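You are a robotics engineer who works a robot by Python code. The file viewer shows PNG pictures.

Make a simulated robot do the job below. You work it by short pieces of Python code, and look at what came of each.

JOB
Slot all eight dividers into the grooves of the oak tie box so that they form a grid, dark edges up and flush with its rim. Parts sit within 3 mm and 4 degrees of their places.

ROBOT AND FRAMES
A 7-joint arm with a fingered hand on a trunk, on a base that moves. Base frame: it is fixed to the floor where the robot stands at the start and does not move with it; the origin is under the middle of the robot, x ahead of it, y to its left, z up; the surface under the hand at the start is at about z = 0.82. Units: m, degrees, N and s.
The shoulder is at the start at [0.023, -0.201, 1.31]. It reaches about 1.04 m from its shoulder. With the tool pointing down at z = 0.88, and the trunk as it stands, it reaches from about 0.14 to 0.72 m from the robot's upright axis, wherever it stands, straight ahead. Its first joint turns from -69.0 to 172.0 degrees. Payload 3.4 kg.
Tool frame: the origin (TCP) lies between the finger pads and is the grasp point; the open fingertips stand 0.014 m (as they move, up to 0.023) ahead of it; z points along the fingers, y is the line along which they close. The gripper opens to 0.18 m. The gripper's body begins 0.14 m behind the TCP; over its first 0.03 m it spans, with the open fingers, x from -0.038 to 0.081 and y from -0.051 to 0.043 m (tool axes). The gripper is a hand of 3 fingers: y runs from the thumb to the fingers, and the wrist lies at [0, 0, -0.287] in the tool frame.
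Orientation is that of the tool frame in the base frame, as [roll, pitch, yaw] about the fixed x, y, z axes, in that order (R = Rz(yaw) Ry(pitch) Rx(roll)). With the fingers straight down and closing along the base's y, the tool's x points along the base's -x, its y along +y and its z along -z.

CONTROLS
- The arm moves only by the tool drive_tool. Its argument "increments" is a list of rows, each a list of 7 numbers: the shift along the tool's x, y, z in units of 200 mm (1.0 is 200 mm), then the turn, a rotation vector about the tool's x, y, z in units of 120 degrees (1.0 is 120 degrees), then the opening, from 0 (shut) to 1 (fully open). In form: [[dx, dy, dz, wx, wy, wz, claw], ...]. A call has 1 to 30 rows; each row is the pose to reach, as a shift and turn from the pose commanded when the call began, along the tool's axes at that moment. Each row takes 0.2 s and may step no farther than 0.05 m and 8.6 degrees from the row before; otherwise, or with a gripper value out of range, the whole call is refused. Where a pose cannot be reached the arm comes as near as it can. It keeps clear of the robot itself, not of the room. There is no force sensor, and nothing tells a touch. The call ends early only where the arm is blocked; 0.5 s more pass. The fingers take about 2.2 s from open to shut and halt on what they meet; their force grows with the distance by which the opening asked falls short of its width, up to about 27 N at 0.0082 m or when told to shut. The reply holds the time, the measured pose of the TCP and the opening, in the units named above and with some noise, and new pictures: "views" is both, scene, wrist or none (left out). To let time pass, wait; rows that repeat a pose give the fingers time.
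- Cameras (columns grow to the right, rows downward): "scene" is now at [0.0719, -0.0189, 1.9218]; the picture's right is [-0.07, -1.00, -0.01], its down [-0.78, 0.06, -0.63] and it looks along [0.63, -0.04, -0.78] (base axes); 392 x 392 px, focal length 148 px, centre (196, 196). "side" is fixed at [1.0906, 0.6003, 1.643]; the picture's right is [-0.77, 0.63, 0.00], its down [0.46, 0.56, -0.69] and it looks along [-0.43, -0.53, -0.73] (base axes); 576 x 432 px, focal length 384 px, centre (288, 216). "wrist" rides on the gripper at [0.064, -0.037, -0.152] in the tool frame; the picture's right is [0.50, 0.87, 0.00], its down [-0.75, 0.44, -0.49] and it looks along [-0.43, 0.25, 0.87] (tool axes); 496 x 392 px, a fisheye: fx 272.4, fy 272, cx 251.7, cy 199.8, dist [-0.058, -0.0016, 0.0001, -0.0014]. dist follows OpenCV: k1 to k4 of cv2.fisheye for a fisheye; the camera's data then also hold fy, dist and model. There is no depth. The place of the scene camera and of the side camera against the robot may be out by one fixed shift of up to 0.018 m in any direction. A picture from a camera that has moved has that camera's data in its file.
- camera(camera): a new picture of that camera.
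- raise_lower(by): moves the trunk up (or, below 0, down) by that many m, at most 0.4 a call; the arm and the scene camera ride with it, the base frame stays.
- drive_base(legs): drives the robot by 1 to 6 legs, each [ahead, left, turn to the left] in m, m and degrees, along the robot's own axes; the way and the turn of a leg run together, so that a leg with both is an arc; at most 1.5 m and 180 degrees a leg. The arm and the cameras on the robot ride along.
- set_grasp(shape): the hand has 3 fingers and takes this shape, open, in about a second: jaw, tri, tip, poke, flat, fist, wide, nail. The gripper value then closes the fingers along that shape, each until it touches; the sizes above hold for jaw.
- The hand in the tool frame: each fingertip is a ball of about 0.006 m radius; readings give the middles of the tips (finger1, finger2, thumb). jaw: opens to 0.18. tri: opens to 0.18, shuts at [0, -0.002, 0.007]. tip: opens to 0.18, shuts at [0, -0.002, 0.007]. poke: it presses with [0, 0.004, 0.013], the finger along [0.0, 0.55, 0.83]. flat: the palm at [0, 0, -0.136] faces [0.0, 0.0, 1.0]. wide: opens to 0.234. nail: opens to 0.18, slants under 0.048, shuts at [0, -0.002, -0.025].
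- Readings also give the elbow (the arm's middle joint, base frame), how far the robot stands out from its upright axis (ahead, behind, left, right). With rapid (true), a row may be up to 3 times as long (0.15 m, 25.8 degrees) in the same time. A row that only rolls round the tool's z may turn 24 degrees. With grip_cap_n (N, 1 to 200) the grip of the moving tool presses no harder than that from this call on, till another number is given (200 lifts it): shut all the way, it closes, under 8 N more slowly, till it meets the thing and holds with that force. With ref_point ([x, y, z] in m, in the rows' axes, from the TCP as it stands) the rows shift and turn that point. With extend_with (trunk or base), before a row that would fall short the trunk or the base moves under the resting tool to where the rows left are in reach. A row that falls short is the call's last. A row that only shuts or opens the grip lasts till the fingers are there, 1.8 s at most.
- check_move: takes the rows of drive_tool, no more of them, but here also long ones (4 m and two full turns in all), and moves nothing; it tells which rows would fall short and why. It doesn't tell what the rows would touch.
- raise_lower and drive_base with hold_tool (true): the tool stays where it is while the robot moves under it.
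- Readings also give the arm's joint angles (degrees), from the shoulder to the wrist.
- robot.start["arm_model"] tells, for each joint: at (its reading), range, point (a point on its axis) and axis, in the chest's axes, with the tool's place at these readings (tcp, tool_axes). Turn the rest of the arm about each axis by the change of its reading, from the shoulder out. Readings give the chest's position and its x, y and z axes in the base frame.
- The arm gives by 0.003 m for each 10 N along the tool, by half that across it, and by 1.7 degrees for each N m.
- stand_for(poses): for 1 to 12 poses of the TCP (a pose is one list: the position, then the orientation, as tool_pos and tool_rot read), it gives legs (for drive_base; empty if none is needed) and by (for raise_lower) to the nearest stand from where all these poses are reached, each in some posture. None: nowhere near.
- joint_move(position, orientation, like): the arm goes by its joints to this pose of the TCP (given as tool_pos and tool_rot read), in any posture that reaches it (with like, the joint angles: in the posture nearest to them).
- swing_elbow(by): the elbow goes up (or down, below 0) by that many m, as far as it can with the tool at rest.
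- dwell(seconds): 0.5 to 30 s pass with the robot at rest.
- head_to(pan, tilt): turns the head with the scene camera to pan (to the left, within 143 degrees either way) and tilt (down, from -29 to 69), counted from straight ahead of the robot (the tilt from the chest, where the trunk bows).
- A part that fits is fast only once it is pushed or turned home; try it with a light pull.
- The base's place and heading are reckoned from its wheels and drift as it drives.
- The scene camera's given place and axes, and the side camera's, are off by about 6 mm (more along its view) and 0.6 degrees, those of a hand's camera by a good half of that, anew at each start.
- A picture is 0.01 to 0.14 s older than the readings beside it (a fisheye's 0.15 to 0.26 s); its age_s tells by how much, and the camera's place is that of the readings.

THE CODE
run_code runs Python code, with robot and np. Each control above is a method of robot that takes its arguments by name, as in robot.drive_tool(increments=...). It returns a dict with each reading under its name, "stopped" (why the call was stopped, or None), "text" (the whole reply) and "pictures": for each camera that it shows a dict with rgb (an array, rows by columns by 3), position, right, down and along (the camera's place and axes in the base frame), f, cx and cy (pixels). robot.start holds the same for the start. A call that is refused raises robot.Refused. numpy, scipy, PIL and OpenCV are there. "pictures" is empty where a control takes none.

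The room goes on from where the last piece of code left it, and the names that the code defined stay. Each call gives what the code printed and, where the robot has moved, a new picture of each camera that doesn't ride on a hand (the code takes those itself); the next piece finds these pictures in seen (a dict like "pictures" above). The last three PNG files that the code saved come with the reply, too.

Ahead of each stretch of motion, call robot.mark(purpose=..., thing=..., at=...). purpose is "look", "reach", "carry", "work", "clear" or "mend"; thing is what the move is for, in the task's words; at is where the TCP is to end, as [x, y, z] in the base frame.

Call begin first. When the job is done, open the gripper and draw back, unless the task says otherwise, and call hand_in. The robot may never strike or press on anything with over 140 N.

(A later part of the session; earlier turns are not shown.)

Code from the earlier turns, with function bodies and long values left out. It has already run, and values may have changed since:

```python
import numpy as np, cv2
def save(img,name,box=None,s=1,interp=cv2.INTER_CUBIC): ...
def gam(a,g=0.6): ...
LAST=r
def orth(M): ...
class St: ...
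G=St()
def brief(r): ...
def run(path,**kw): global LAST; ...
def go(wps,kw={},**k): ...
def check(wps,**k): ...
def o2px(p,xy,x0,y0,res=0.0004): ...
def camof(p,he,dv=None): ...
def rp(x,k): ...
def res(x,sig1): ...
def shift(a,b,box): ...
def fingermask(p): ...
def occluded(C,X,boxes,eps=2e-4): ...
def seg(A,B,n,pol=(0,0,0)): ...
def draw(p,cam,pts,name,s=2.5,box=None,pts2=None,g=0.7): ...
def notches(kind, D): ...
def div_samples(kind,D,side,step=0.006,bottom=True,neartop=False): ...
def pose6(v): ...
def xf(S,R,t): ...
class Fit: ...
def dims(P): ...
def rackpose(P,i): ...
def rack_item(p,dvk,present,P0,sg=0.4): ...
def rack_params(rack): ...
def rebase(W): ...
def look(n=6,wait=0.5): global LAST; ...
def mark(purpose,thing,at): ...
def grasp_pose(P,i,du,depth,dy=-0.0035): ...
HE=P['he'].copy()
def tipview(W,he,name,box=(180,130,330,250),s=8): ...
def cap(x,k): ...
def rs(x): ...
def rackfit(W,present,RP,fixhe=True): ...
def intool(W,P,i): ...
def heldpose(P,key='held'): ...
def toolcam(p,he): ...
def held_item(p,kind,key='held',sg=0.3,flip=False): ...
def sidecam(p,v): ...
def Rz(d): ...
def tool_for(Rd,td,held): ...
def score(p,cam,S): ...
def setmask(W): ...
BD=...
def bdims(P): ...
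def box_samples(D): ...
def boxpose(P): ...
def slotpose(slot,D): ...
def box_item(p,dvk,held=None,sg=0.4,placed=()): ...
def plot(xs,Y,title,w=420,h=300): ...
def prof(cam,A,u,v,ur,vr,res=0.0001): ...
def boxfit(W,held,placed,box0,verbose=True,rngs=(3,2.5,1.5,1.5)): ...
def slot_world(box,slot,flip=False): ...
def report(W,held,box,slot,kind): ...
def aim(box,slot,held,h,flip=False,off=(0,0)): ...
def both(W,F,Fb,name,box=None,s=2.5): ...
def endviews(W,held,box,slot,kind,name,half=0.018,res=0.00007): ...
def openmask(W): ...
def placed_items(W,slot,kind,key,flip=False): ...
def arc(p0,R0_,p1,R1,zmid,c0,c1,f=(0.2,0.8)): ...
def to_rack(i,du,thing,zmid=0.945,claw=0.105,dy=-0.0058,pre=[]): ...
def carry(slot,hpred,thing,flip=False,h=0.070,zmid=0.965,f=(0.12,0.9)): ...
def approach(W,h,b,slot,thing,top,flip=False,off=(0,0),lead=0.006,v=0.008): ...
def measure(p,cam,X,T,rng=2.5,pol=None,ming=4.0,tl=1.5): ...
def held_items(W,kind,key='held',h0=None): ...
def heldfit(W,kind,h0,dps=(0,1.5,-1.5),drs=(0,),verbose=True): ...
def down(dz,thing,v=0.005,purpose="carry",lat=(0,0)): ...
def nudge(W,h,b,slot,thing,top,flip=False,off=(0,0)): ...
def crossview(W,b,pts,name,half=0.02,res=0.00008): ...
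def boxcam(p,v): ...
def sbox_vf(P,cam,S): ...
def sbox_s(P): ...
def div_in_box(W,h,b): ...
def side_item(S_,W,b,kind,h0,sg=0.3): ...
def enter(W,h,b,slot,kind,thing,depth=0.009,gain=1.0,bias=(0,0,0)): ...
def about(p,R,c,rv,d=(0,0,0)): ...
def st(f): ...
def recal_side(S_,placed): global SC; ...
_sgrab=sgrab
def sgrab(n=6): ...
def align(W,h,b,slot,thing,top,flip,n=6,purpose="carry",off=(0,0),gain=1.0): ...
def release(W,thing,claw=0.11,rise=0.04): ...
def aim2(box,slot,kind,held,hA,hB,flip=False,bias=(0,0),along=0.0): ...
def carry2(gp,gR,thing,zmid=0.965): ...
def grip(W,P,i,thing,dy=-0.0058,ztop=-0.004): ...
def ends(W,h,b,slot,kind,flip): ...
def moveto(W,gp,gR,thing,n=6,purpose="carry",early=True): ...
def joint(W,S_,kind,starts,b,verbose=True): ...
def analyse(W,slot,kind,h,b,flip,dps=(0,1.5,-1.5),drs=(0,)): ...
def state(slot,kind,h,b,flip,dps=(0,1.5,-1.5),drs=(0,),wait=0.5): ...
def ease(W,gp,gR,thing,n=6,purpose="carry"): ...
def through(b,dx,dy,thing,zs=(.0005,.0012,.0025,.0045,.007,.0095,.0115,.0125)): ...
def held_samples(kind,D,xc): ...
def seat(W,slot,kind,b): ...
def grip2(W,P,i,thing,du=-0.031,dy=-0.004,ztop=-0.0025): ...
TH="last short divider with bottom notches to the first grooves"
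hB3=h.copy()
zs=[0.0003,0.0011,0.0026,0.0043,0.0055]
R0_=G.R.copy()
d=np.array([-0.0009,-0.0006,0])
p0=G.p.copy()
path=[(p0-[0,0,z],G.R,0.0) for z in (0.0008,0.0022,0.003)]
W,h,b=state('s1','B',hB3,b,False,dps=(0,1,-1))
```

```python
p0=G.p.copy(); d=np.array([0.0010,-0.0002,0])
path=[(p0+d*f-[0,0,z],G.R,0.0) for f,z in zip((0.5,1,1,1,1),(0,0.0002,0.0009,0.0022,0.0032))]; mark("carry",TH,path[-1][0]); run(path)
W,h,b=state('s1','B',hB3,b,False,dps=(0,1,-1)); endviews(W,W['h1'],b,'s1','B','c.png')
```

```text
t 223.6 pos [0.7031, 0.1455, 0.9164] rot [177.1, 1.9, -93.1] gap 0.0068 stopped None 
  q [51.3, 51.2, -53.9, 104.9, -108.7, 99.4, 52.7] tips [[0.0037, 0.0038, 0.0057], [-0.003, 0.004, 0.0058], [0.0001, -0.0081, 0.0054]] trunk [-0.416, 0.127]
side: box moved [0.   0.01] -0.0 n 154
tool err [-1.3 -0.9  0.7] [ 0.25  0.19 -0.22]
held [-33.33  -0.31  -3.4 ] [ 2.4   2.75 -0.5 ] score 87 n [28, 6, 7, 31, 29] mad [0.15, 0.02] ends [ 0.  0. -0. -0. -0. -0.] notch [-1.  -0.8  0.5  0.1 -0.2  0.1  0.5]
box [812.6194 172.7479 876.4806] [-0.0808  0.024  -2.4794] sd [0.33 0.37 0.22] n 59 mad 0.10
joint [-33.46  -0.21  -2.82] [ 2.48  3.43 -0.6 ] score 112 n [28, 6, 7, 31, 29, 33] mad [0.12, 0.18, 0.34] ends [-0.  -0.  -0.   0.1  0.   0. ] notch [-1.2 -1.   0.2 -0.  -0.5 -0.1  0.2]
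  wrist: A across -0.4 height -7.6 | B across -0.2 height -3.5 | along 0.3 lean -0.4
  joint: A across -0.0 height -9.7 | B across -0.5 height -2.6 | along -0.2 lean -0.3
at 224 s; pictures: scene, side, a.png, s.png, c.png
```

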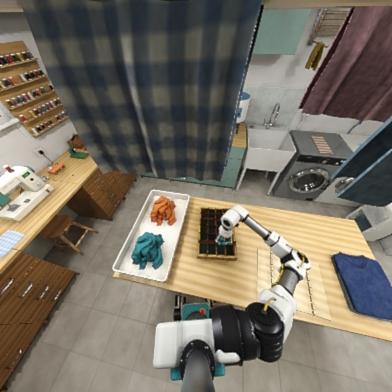

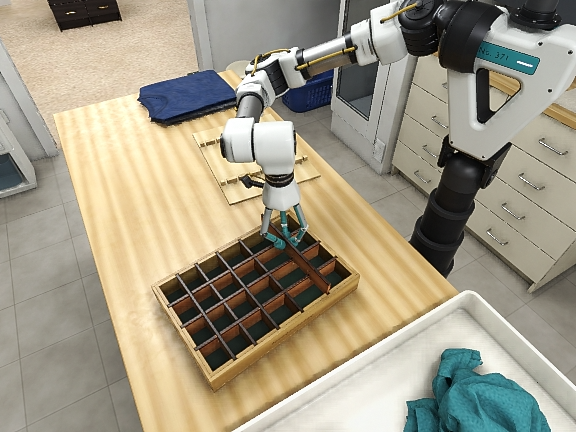

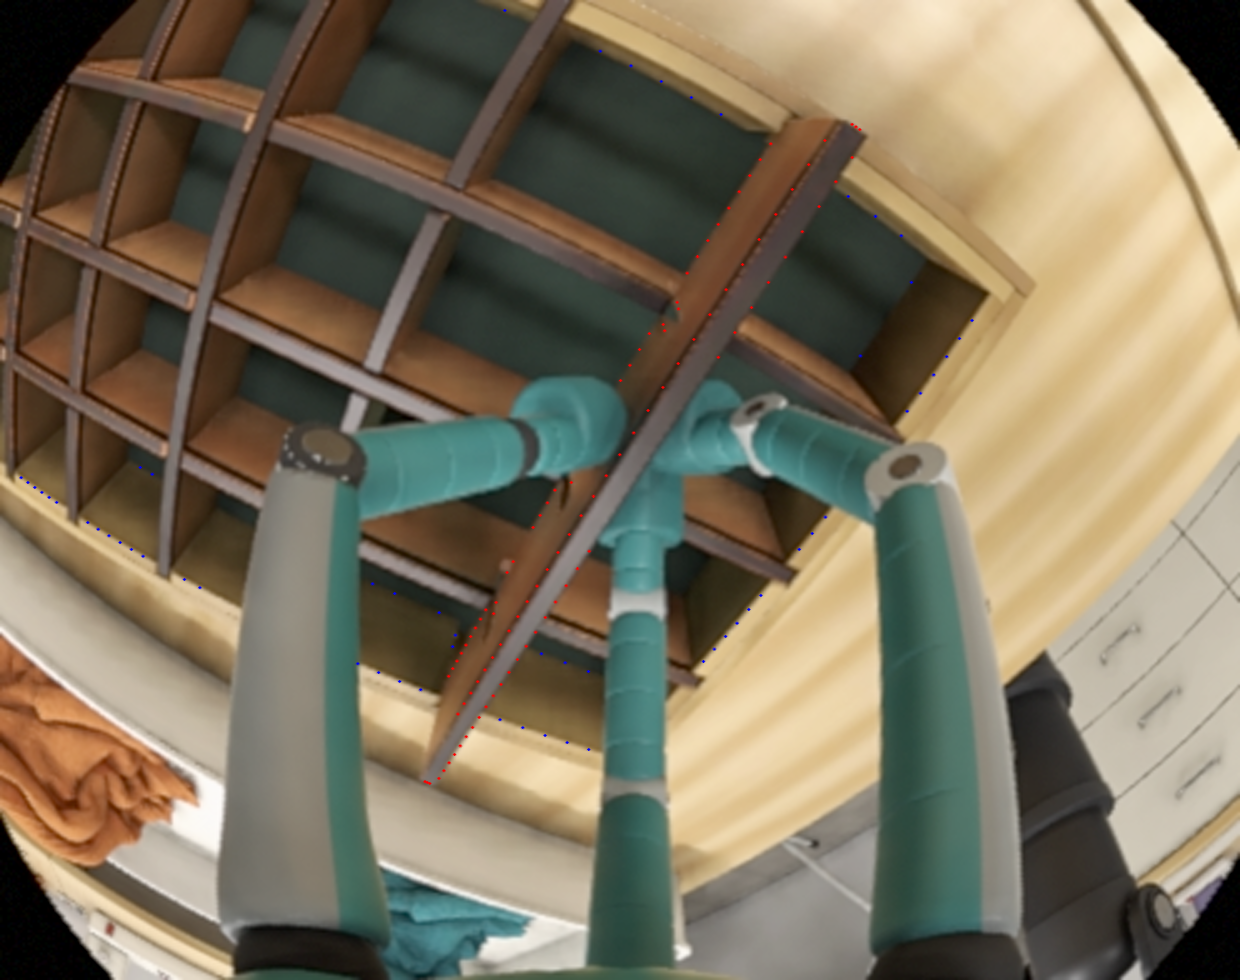

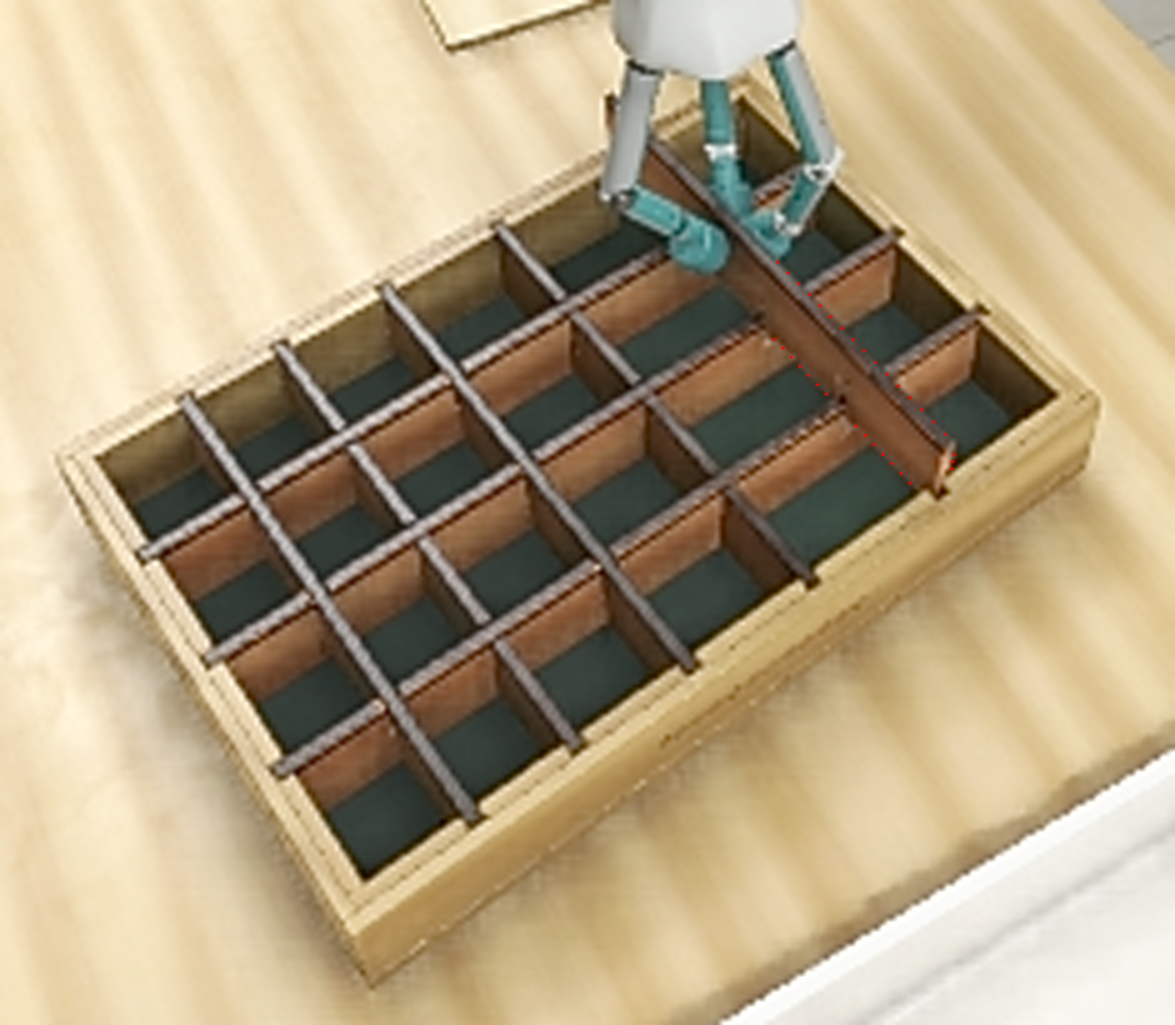

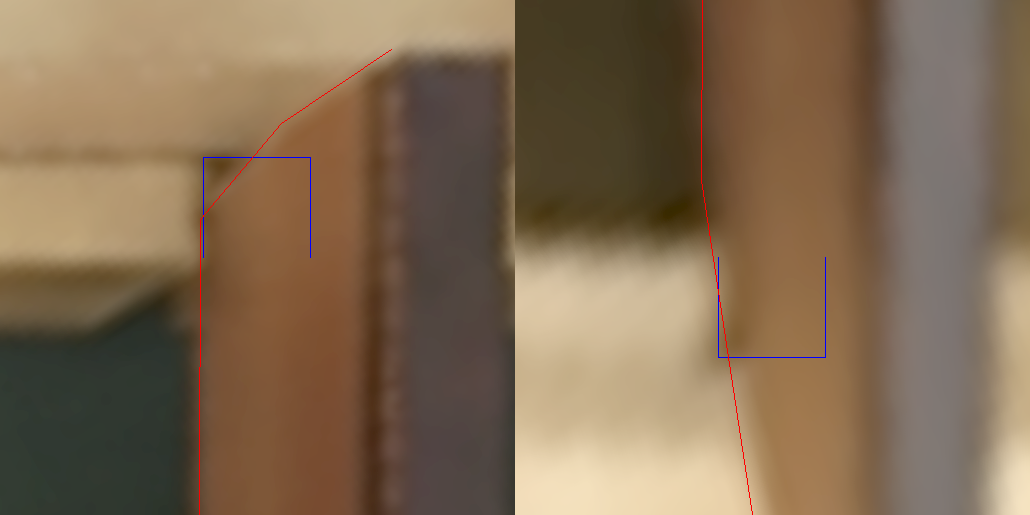

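```python
g1=BD['g1']
moveto(W,*aim2(b,'s1','B',hB3,-0.0195,-0.0195,bias=(-0.0006,-0.0001),along=0.0),TH,n=7,early=False); W,h,b=state('s1','B',hB3,b,False,dps=(0,1,-1)); crossview(W,b,[(g1,-0.0625),(g1,0),(g1,0.0625)],'c.png',half=0.016)
```

```text
delta [ -0.4  -1.  -14.3] [ 1.59 -0.21  0.15]
t 226.3 pos [0.7019, 0.1463, 0.9011] rot [177.2, 3.2, -92.6] gap 0.0071 stopped None 
  q [49.5, 51.9, -54.0, 104.4, -109.1, 96.6, 50.9] tips [[0.0037, 0.0052, 0.0063], [-0.0032, 0.0051, 0.0062], [0.0, -0.0077, 0.0053]] trunk [-0.416, 0.127]
side: box moved [-0.  0.] 0.0 n 152
tool err [-0.4  0.2 -0.2] [-0.07  0.28  0.19]
held [-33.85  -0.9   -3.29] [1.76 4.49 0.24] score 84 n [19, 6, 6, 33, 29] mad [0.11, 0.16] ends [-0.  -0.   0.  -0.1 -0.   0. ] notch [ 0.2  0.1 -0.4 -0.3  0.3  0.1]
box [813.5615 174.0874 876.6662] [-0.1168  0.0765 -2.5267] sd [0.49 0.48 0.25] n 52 mad 0.09
joint [-33.68  -0.8   -2.82] [1.89 4.27 0.31] score 107 n [19, 6, 6, 33, 29, 31] mad [0.13, 0.17, 0.38] ends [ 0.  -0.   0.1 -0.1 -0.  -0. ] notch [ 0.1 -0.  -0.4 -0.4  0.4  0.1]
  wrist: A across 0.2 height -23.6 | B across 0.6 height -17.3 | along -1.0 lean -1.0
  joint: A across -0.0 height -23.5 | B across 0.8 height -18.3 | along -1.0 lean -0.9
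at 227 s; pictures: scene, side, a.png, s.png, c.png
```

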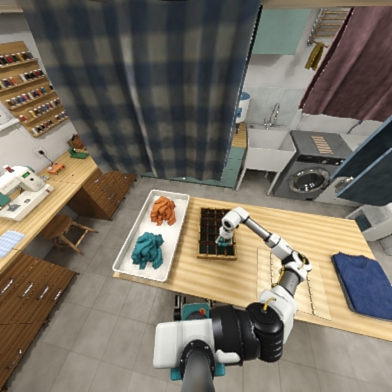

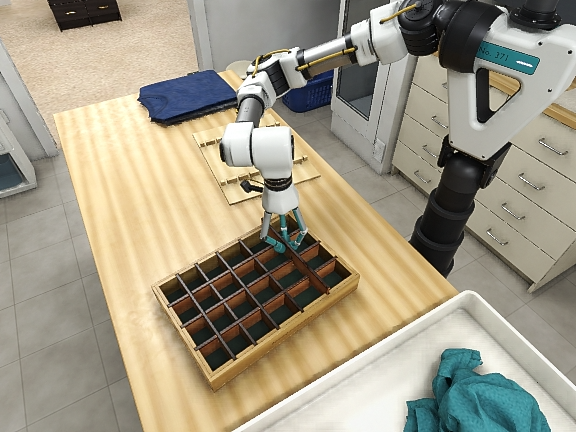

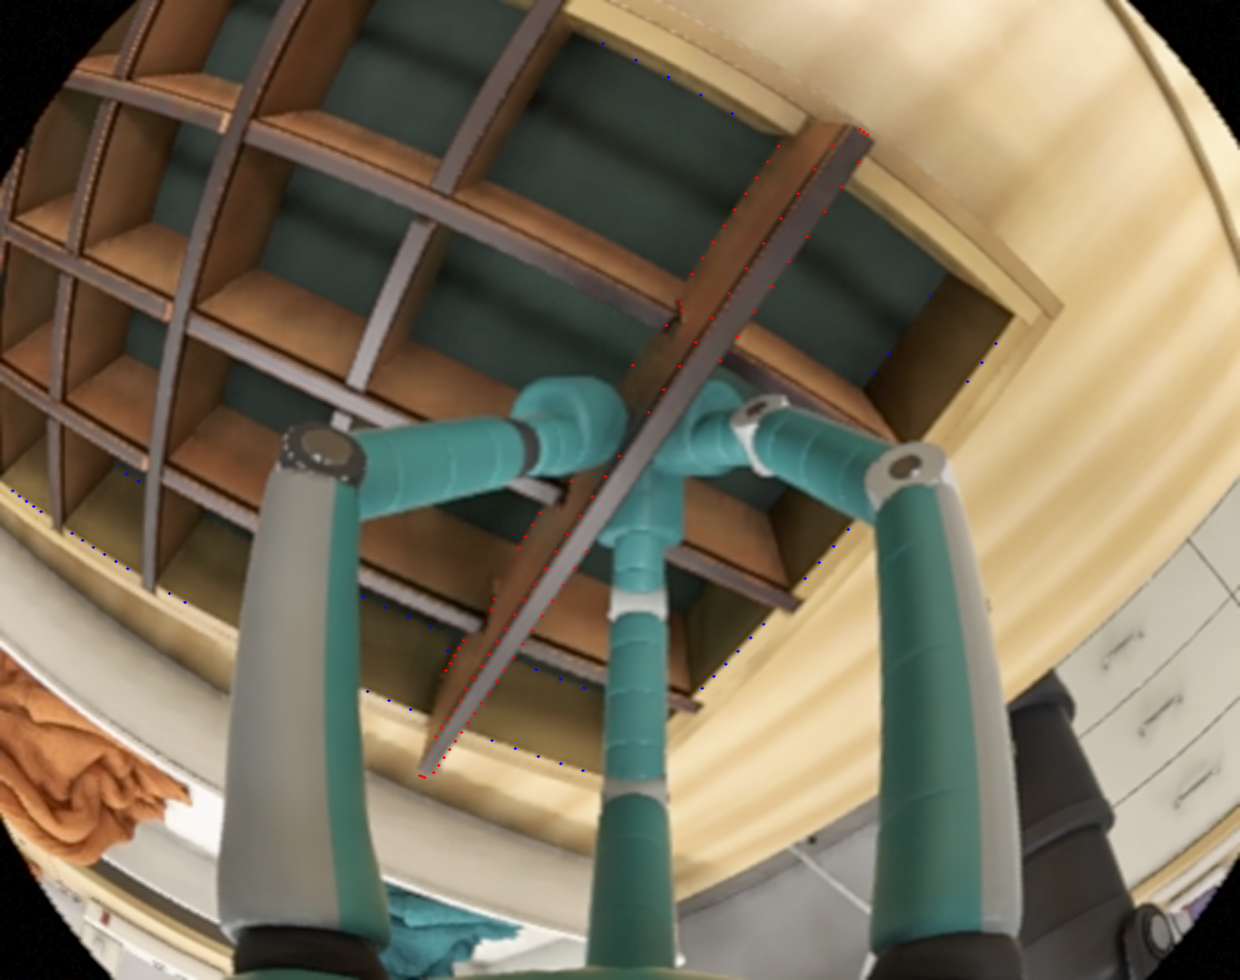

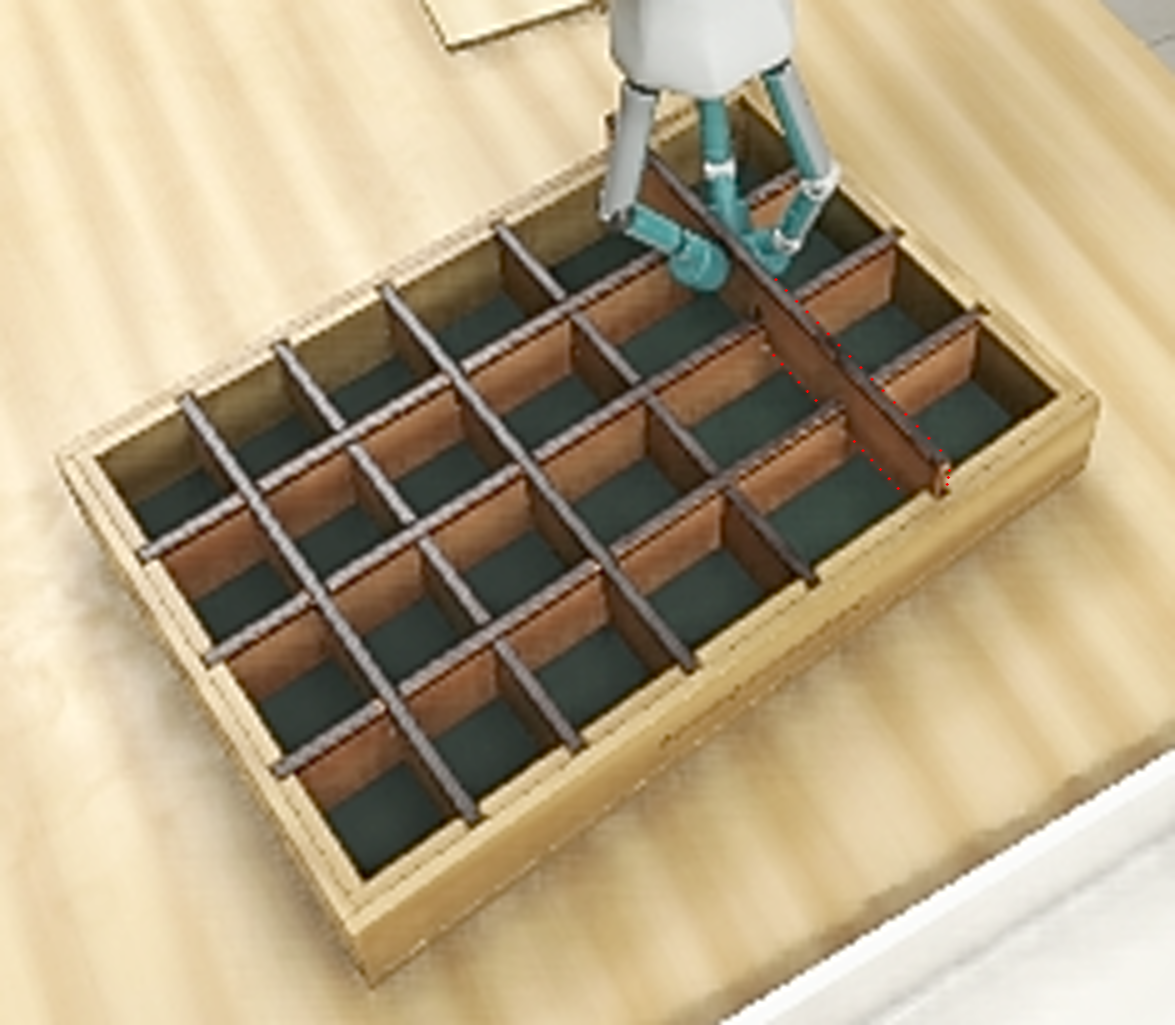

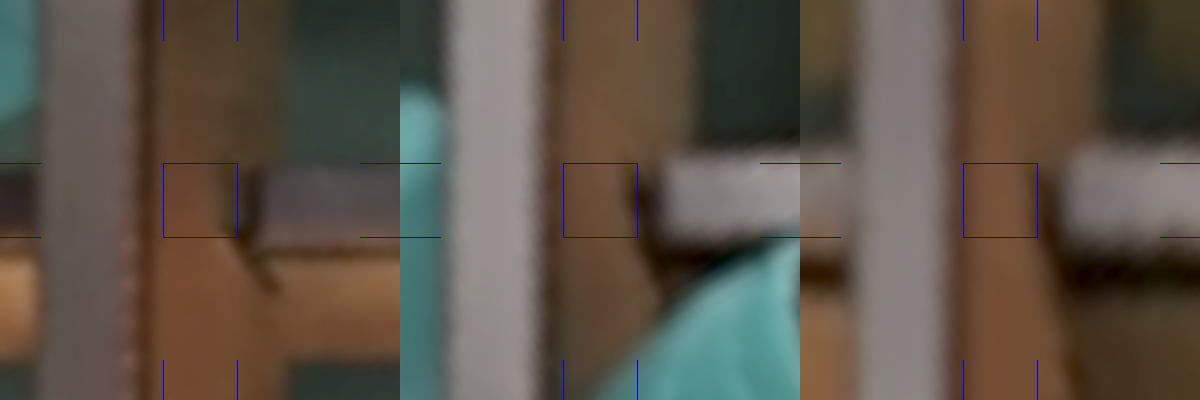

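```python
for hh in (hB3,W['h1'],h):
    A,B,ro=ends(W,hh,b,'s1','B',False); print((A*1e3).round(1),(B*1e3).round(1),round(ro,2))
endviews(W,W['h1'],b,'s1','B','c.png')
F=Fit({'he':(HE,1e-6),'dv':(np.zeros(6),1e-6),'box':(b,1e-6)},[]) if False else None
for s,k in (('s2','T'),('s3','B')):
    try: seat(W,s,k,b)
    except Exception as e: print(s,repr(e))
```

```text
[130.1   0.8 -21.5] [-131.2   -0.8  -20.2] -0.02
[129.6   0.2 -23.6] [-131.6    0.6  -17.3] -0.99
[129.7  -0.  -23.5] [-131.6    0.8  -18.3] -0.87
box [814.3498 174.0013 877.1997] [-0.3275  0.2524 -2.334 ] sd [0.19 0.34 0.26] n 58 mad 0.10
s2 offset mm [ 1.6  0.5 -5. ] deg [-0.55 -0.44 -0.1 ] n [22, 4]
box [814.3498 174.0013 877.1997] [-0.3275  0.2524 -2.334 ] sd [0.19 0.34 0.26] n 58 mad 0.10
s3 offset mm [ 1.2  0.9 -1.1] deg [ 0.45 -0.49  0.03] n [47, 3]
at 227 s; pictures: c.png
```

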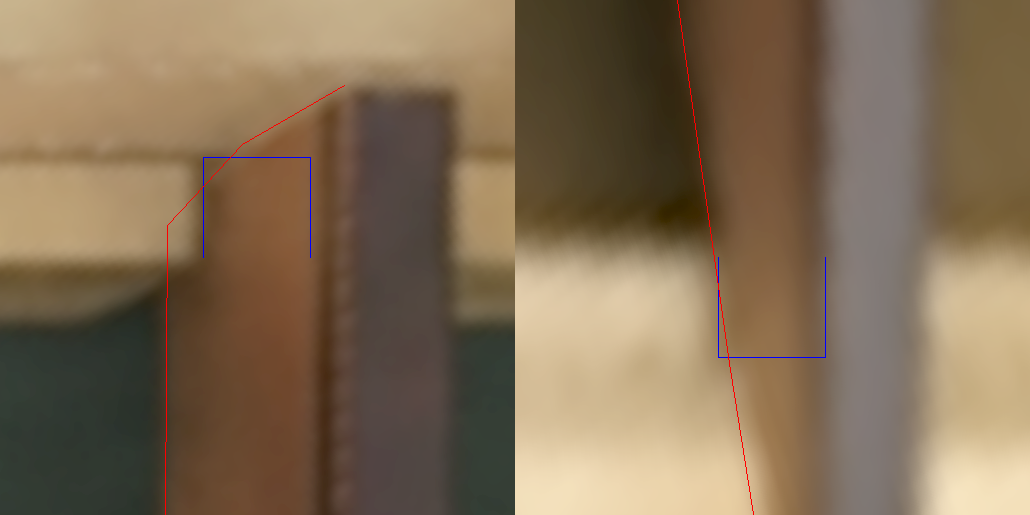

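```python
p0=G.p.copy(); R0_=G.R.copy(); d=np.array([-0.0005,0.0005,0]); zs=(.0002,.0006,.0016,.0034,.0058,.0082,.0100,.0110)
path=[(p0+d*f-[0,0,z],Rz(-0.3*f)@R0_,0.0) for f,z in zip([.5,.9]+[1]*20,zs)]; mark("carry",TH,path[-1][0]); run(path)
W,h,b=state('s1','B',hB3,b,False,dps=(0,1,-1)); crossview(W,b,[(g1,-0.0625),(g1,0),(g1,0.0625)],'c.png',half=0.016)
```

```text
t 228.7 pos [0.7009, 0.1468, 0.8907] rot [177.5, 3.1, -93.0] gap 0.007 stopped None 
  q [48.5, 51.9, -54.3, 104.3, -110.1, 95.3, 51.3] tips [[0.0045, 0.004, 0.0056], [-0.0032, 0.0051, 0.0062], [0.0, -0.0077, 0.0053]] trunk [-0.416, 0.127]
side: box moved [-0.01 -0.  ] -0.0 n 154
tool err [-2.4  0.3 -0.6] [ 0.04 -0.11  0.09]
held [-33.56  -0.42  -3.41] [ 2.28  3.74 -0.4 ] score 81 n [21, 6, 5, 34, 29] mad [0.17, 0.18] ends [-0.  0.  0. -0. -0. -0.] notch [-1.2  0.8 -0.2  0.1  0. ]
box [811.6042 173.9424 876.3726] [-0.1068  0.136  -2.4031] sd [0.37 0.45 0.24] n 48 mad 0.10
joint [-33.79  -0.54  -3.91] [ 2.21  4.   -0.47] score 100 n [21, 6, 6, 35, 29, 28] mad [0.17, 0.18, 0.5] ends [ 0.  0.  0.  0. -0.  0.] notch [-0.9 -0.1  2.  -0.1  0.1  0.1]
  wrist: A across 0.3 height -32.6 | B across 0.4 height -30.4 | along 0.4 lean 0.0
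  joint: A across 0.4 height -32.6 | B across 0.1 height -29.3 | along 0.4 lean -0.1
at 229 s; pictures: scene, side, a.png, s.png, c.png
```

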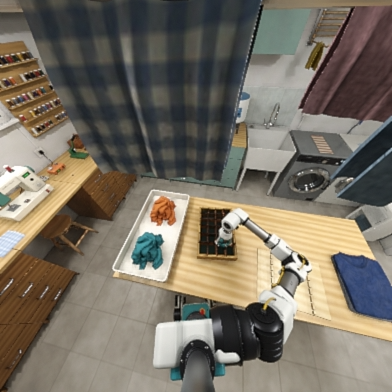

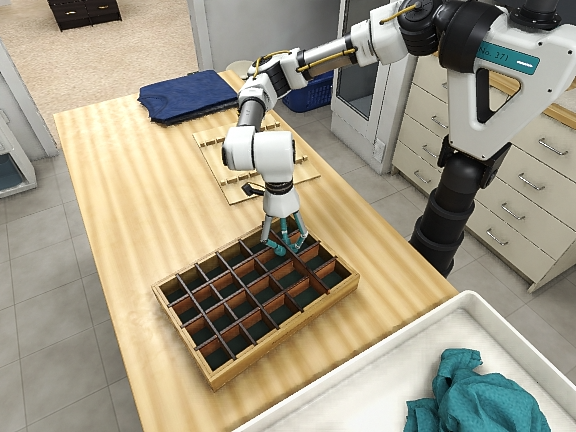

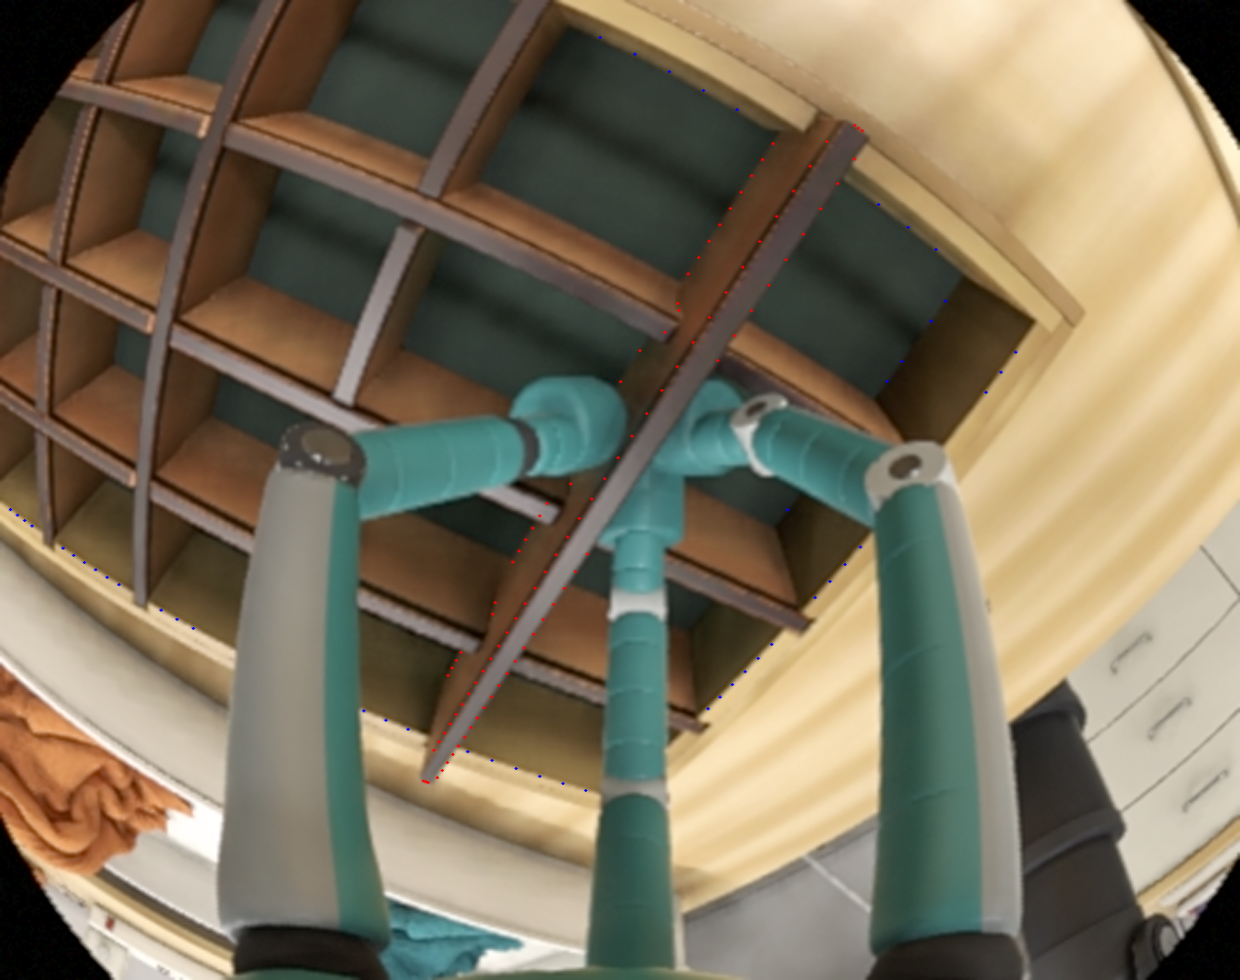

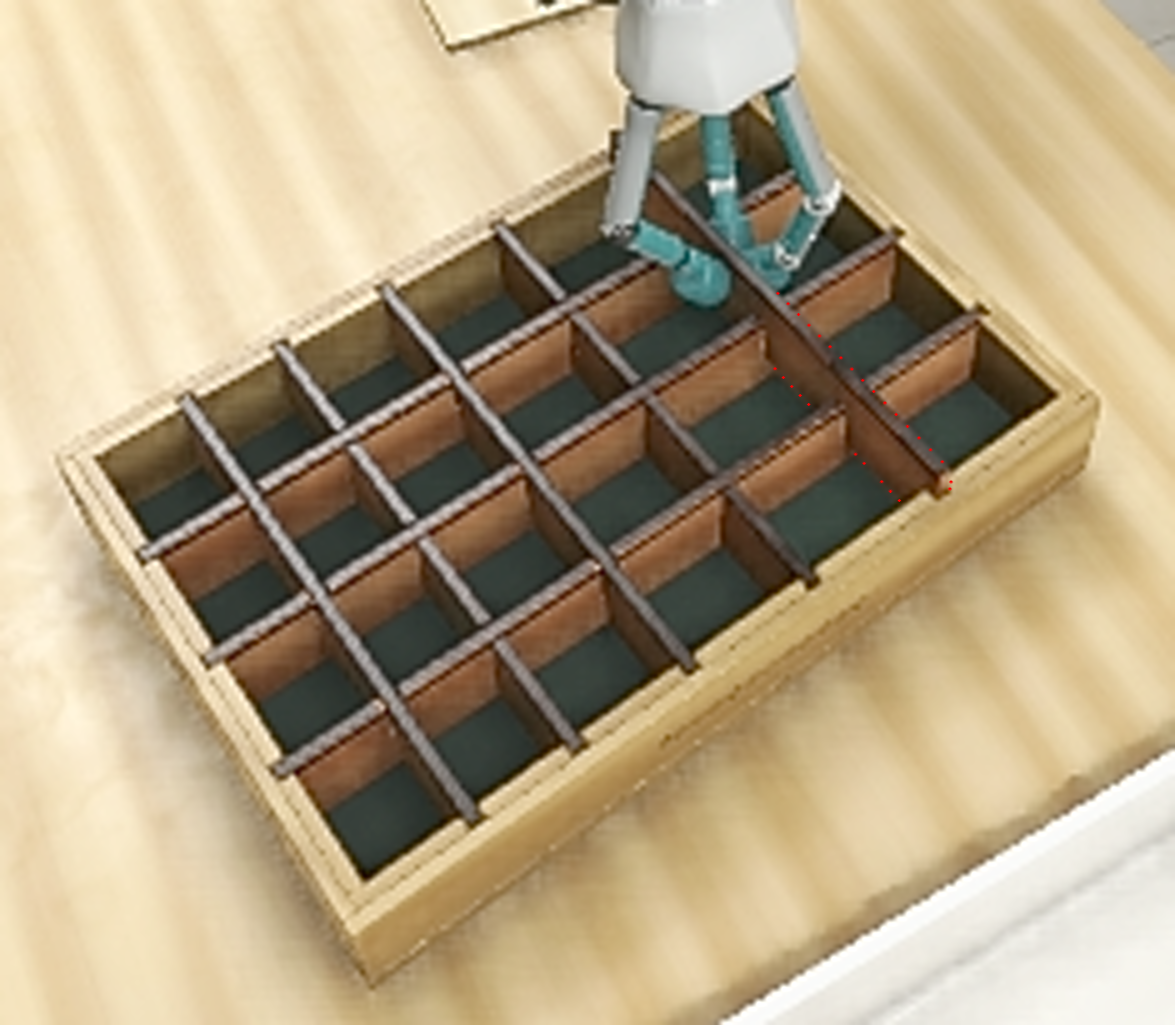

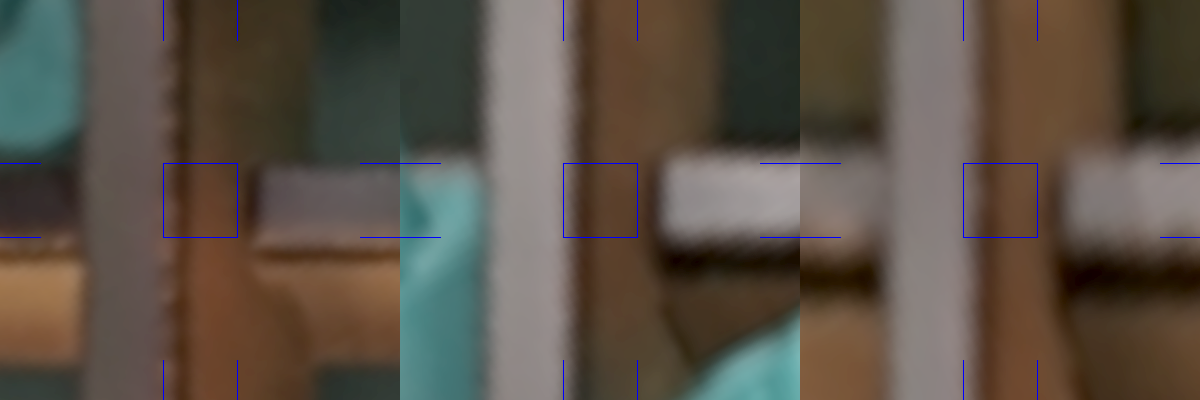

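```python
pre=release(W,TH,claw=0.085); W=look(); openmask(W); S_=_sgrab(); save(S_['rgb'],'s.png',(140,195,375,400),5); save(gam(W['rgb'],0.7),'a.png',None,2.5)
b2=seat(W,'s1','B',b); WLAST=W
```

```text
t 230.2 pos [0.7009, 0.1468, 0.8907] rot [177.6, 3.1, -93.0] gap 0.016 stopped None 
  q [48.5, 51.9, -54.3, 104.3, -110.1, 95.3, 51.3] tips [[0.0067, 0.0071, 0.0056], [-0.0061, 0.0069, 0.0057], [0.0008, -0.0103, 0.0047]] trunk [-0.416, 0.127]
box [812.3545 174.4239 876.628 ] [-0.356   0.2901 -2.2365] sd [0.19 0.26 0.21] n 53 mad 0.12
s1 offset mm [-0.9 -1.4  1.2] deg [-0.36 -0.17 -0.16] n [33, 6]
at 231 s; pictures: scene, side, s.png, a.png
```

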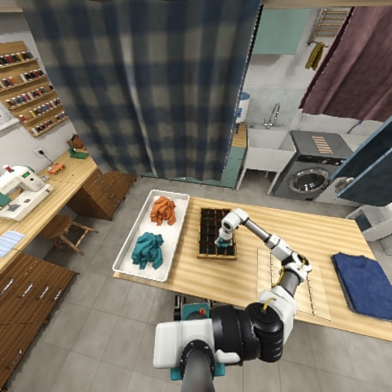

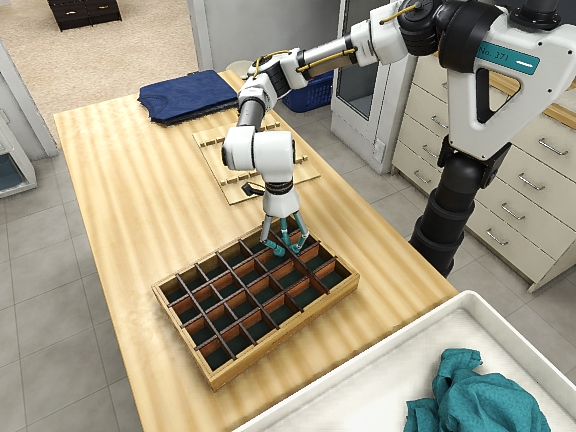

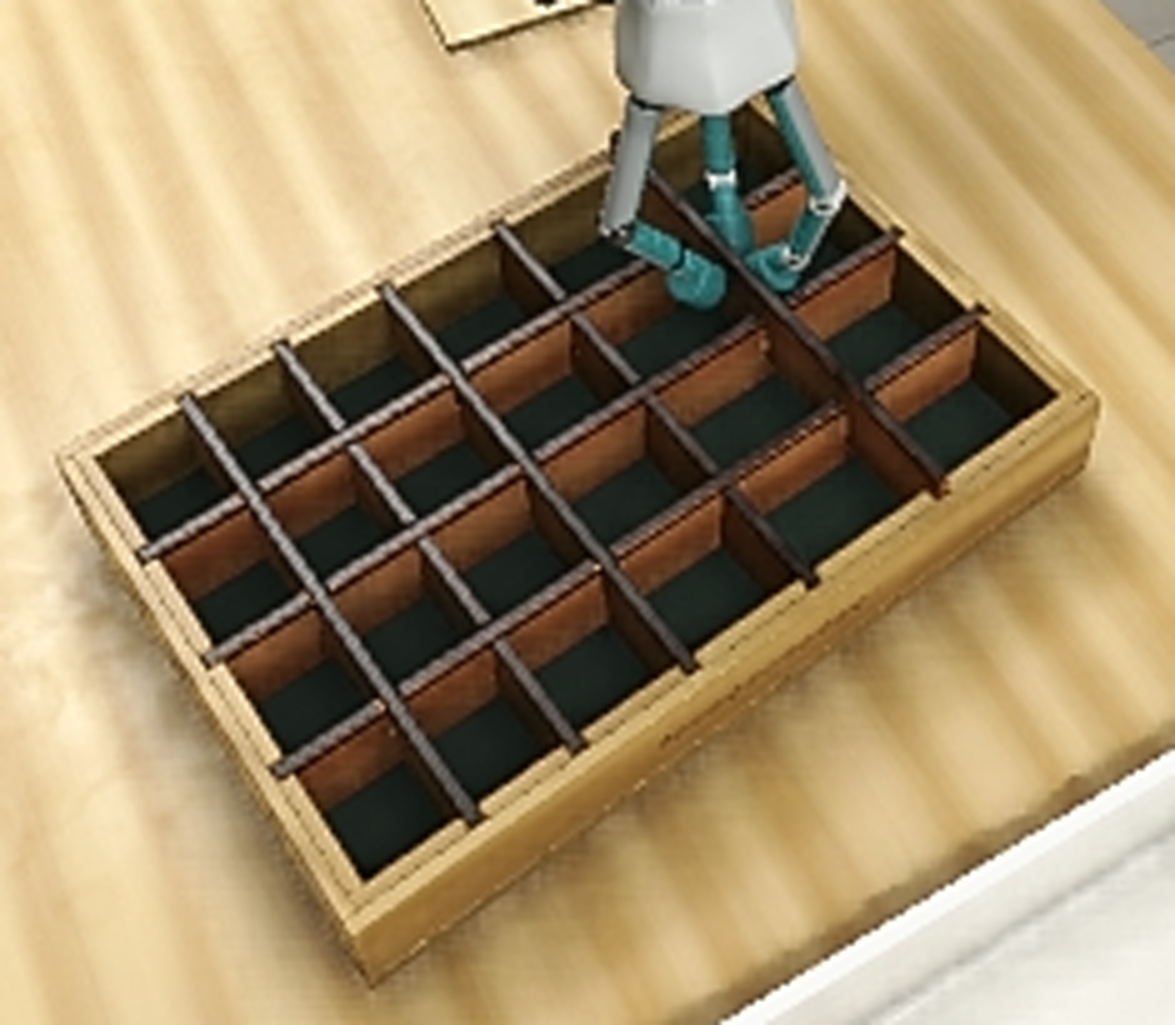

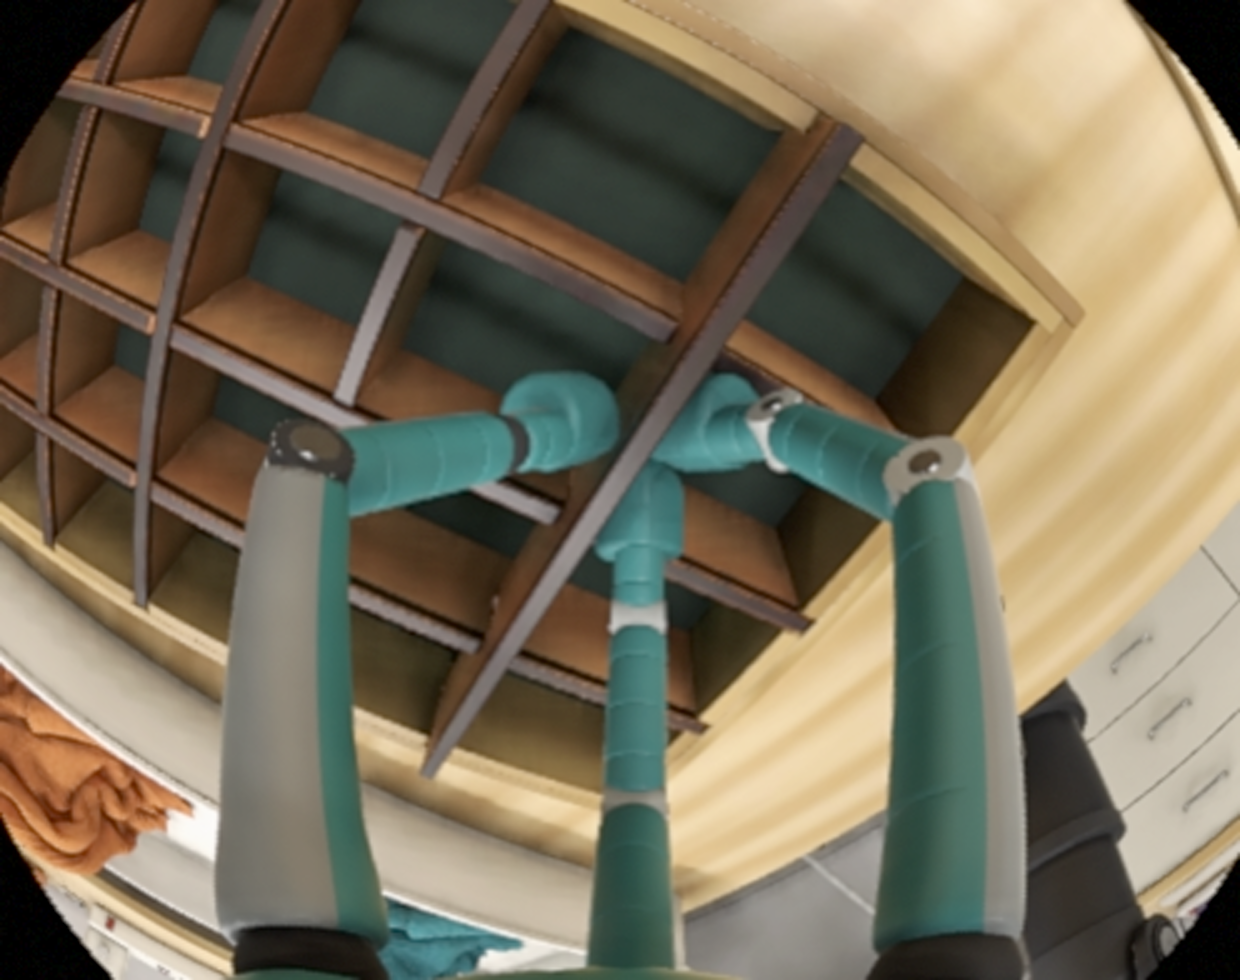

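```python
W=look(wait=0.8); print(LAST['text']); openmask(W); S_=_sgrab(); save(S_['rgb'],'s.png',(140,195,375,400),5); save(gam(W['rgb'],0.7),'a.png',None,2.5)
```

```text
time_s: 231.8
tool_pos: [0.701, 0.1469, 0.8906]
tool_rot: [177.6, 3.1, -93.0]
finger_gap: 0.0106
shape: jaw
fingertips: [[0.008, 0.0076, 0.0071], [-0.007, 0.0069, 0.0071], [0.0, -0.0102, 0.006]]
joint angles: [48.5, 51.9, -54.3, 104.3, -110.1, 95.3, 51.3]
elbow: [0.5018, -0.1532, 1.1495]
trunk travel left (down, up): [-0.416, 0.127]
robot x, y, heading: [0.2317, 0.3136, 4.8]
stands out: [0.557, 0.29, 0.268, 0.578]
chest position: [0.2394, 0.3086, 1.3084]
chest axes: [[0.9963, 0.0847, -0.0134], [-0.0846, 0.9964, 0.0047], [0.0137, -0.0035, 0.9999]]
head pan, tilt: [-3.9, 51.1]
at 232 s; pictures: scene, side, s.png, a.png
```

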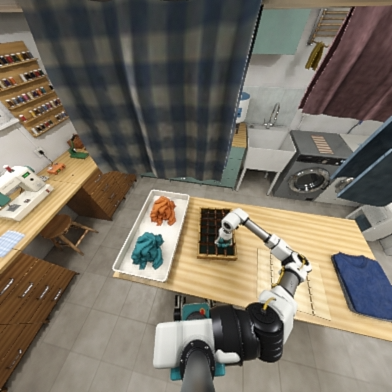

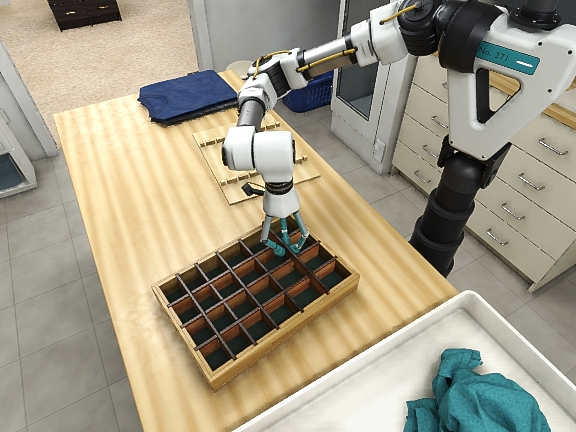

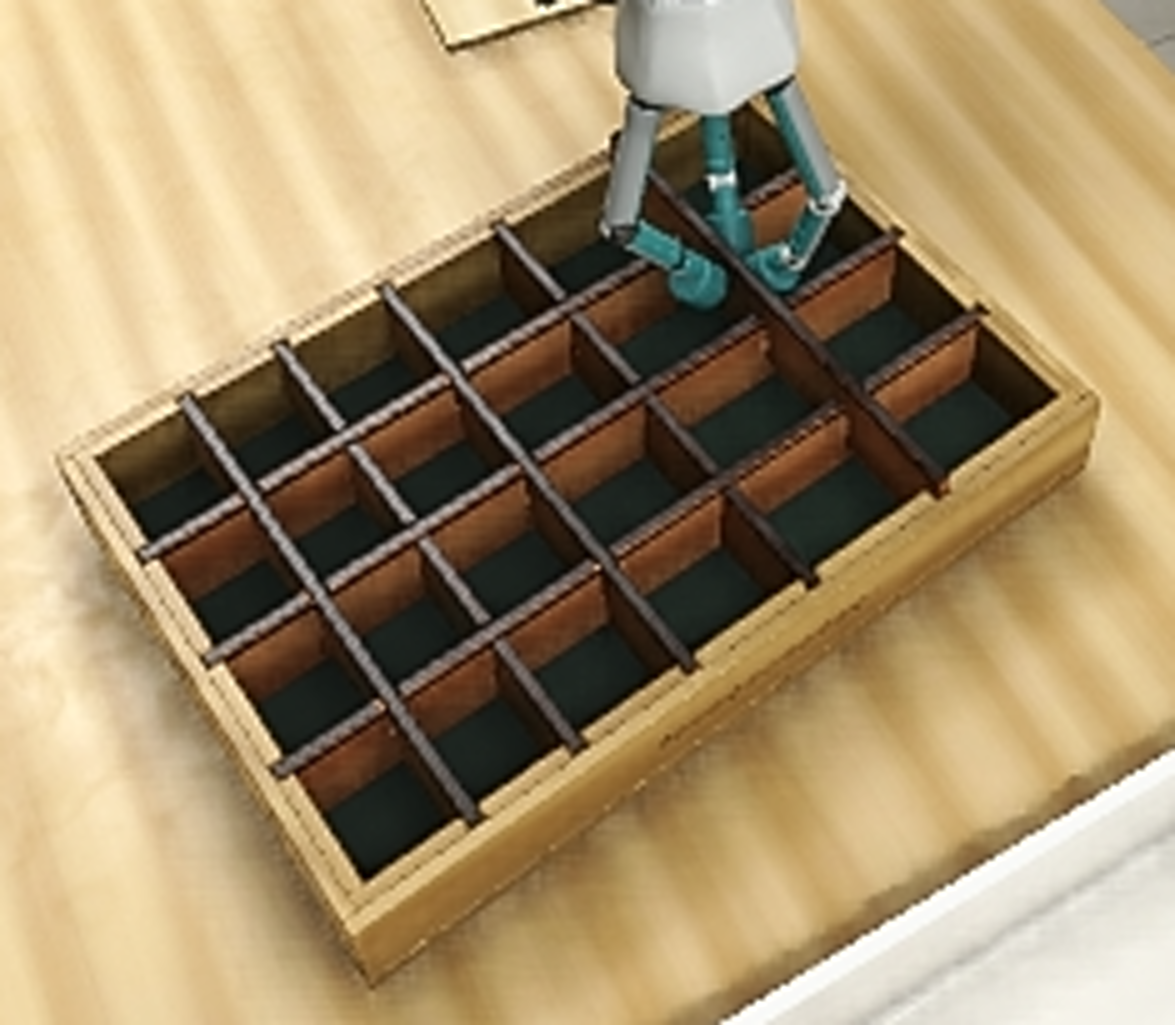

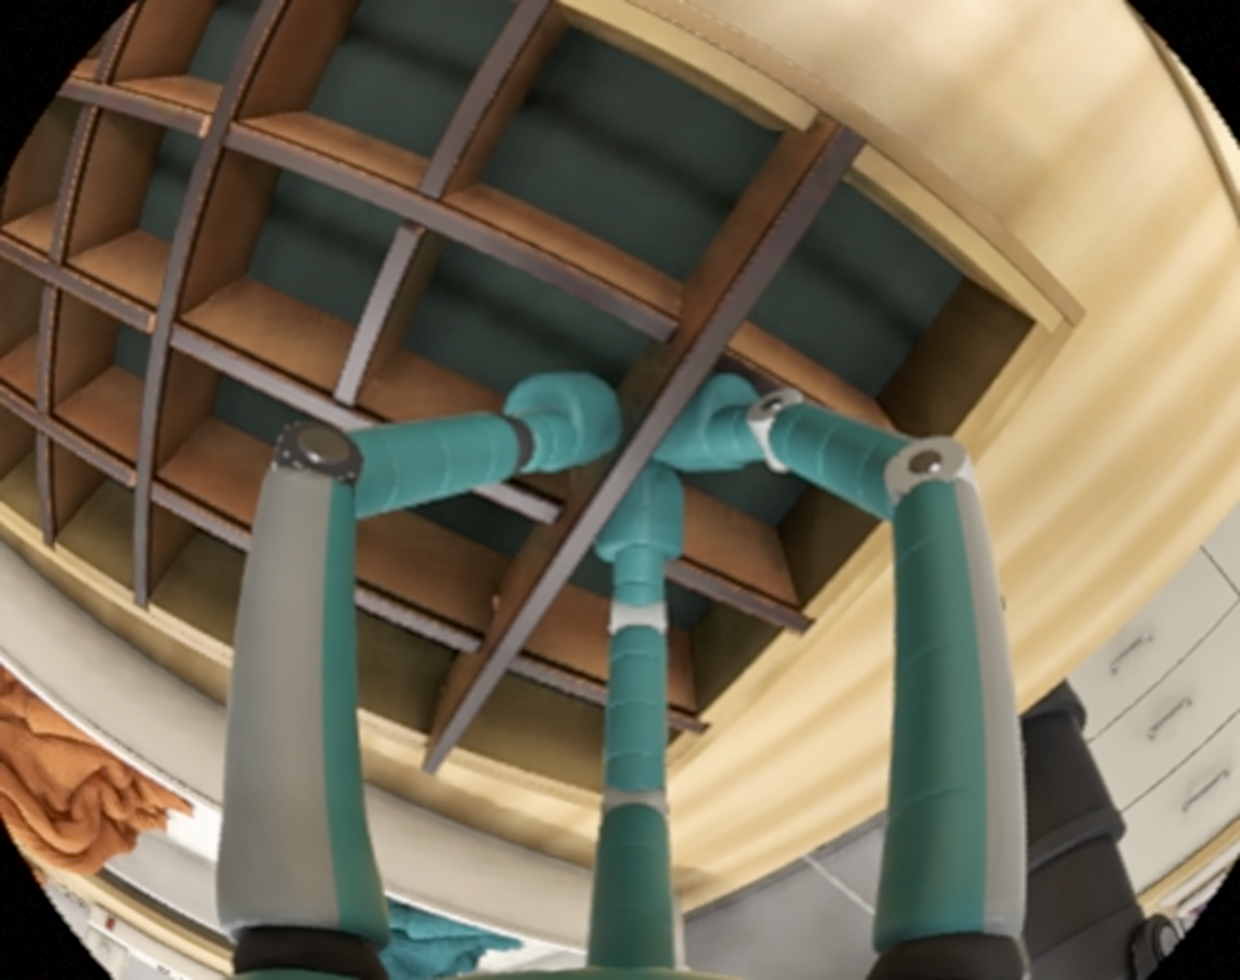

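```python
p0=G.p.copy(); gp=p0+[-0.0005,0,0.032]; mark("clear",TH,gp)
path=[(p0+[-0.0005*f,0,z],G.R,c) for f,z,c in zip((.6,1,1,1,1,1),(0.0015,0.006,0.013,0.022,0.029,0.032),(0.085,0.09,0.10,0.115,0.125,0.13))]
run(path); W=look(); openmask(W); S_=_sgrab(); save(S_['rgb'],'s.png',(140,195,375,400),5); save(gam(W['rgb'],0.7),'a.png',None,2.5)
```

```text
t 233.4 pos [0.7001, 0.1469, 0.9226] rot [177.6, 3.1, -93.0] gap 0.0239 stopped None 
  q [51.0, 52.2, -53.1, 105.8, -107.8, 98.5, 52.5] tips [[0.0147, 0.0086, 0.0063], [-0.016, 0.0091, 0.0069], [-0.0002, -0.0172, 0.0069]] trunk [-0.416, 0.127]
at 234 s; pictures: scene, side, s.png, a.png
```

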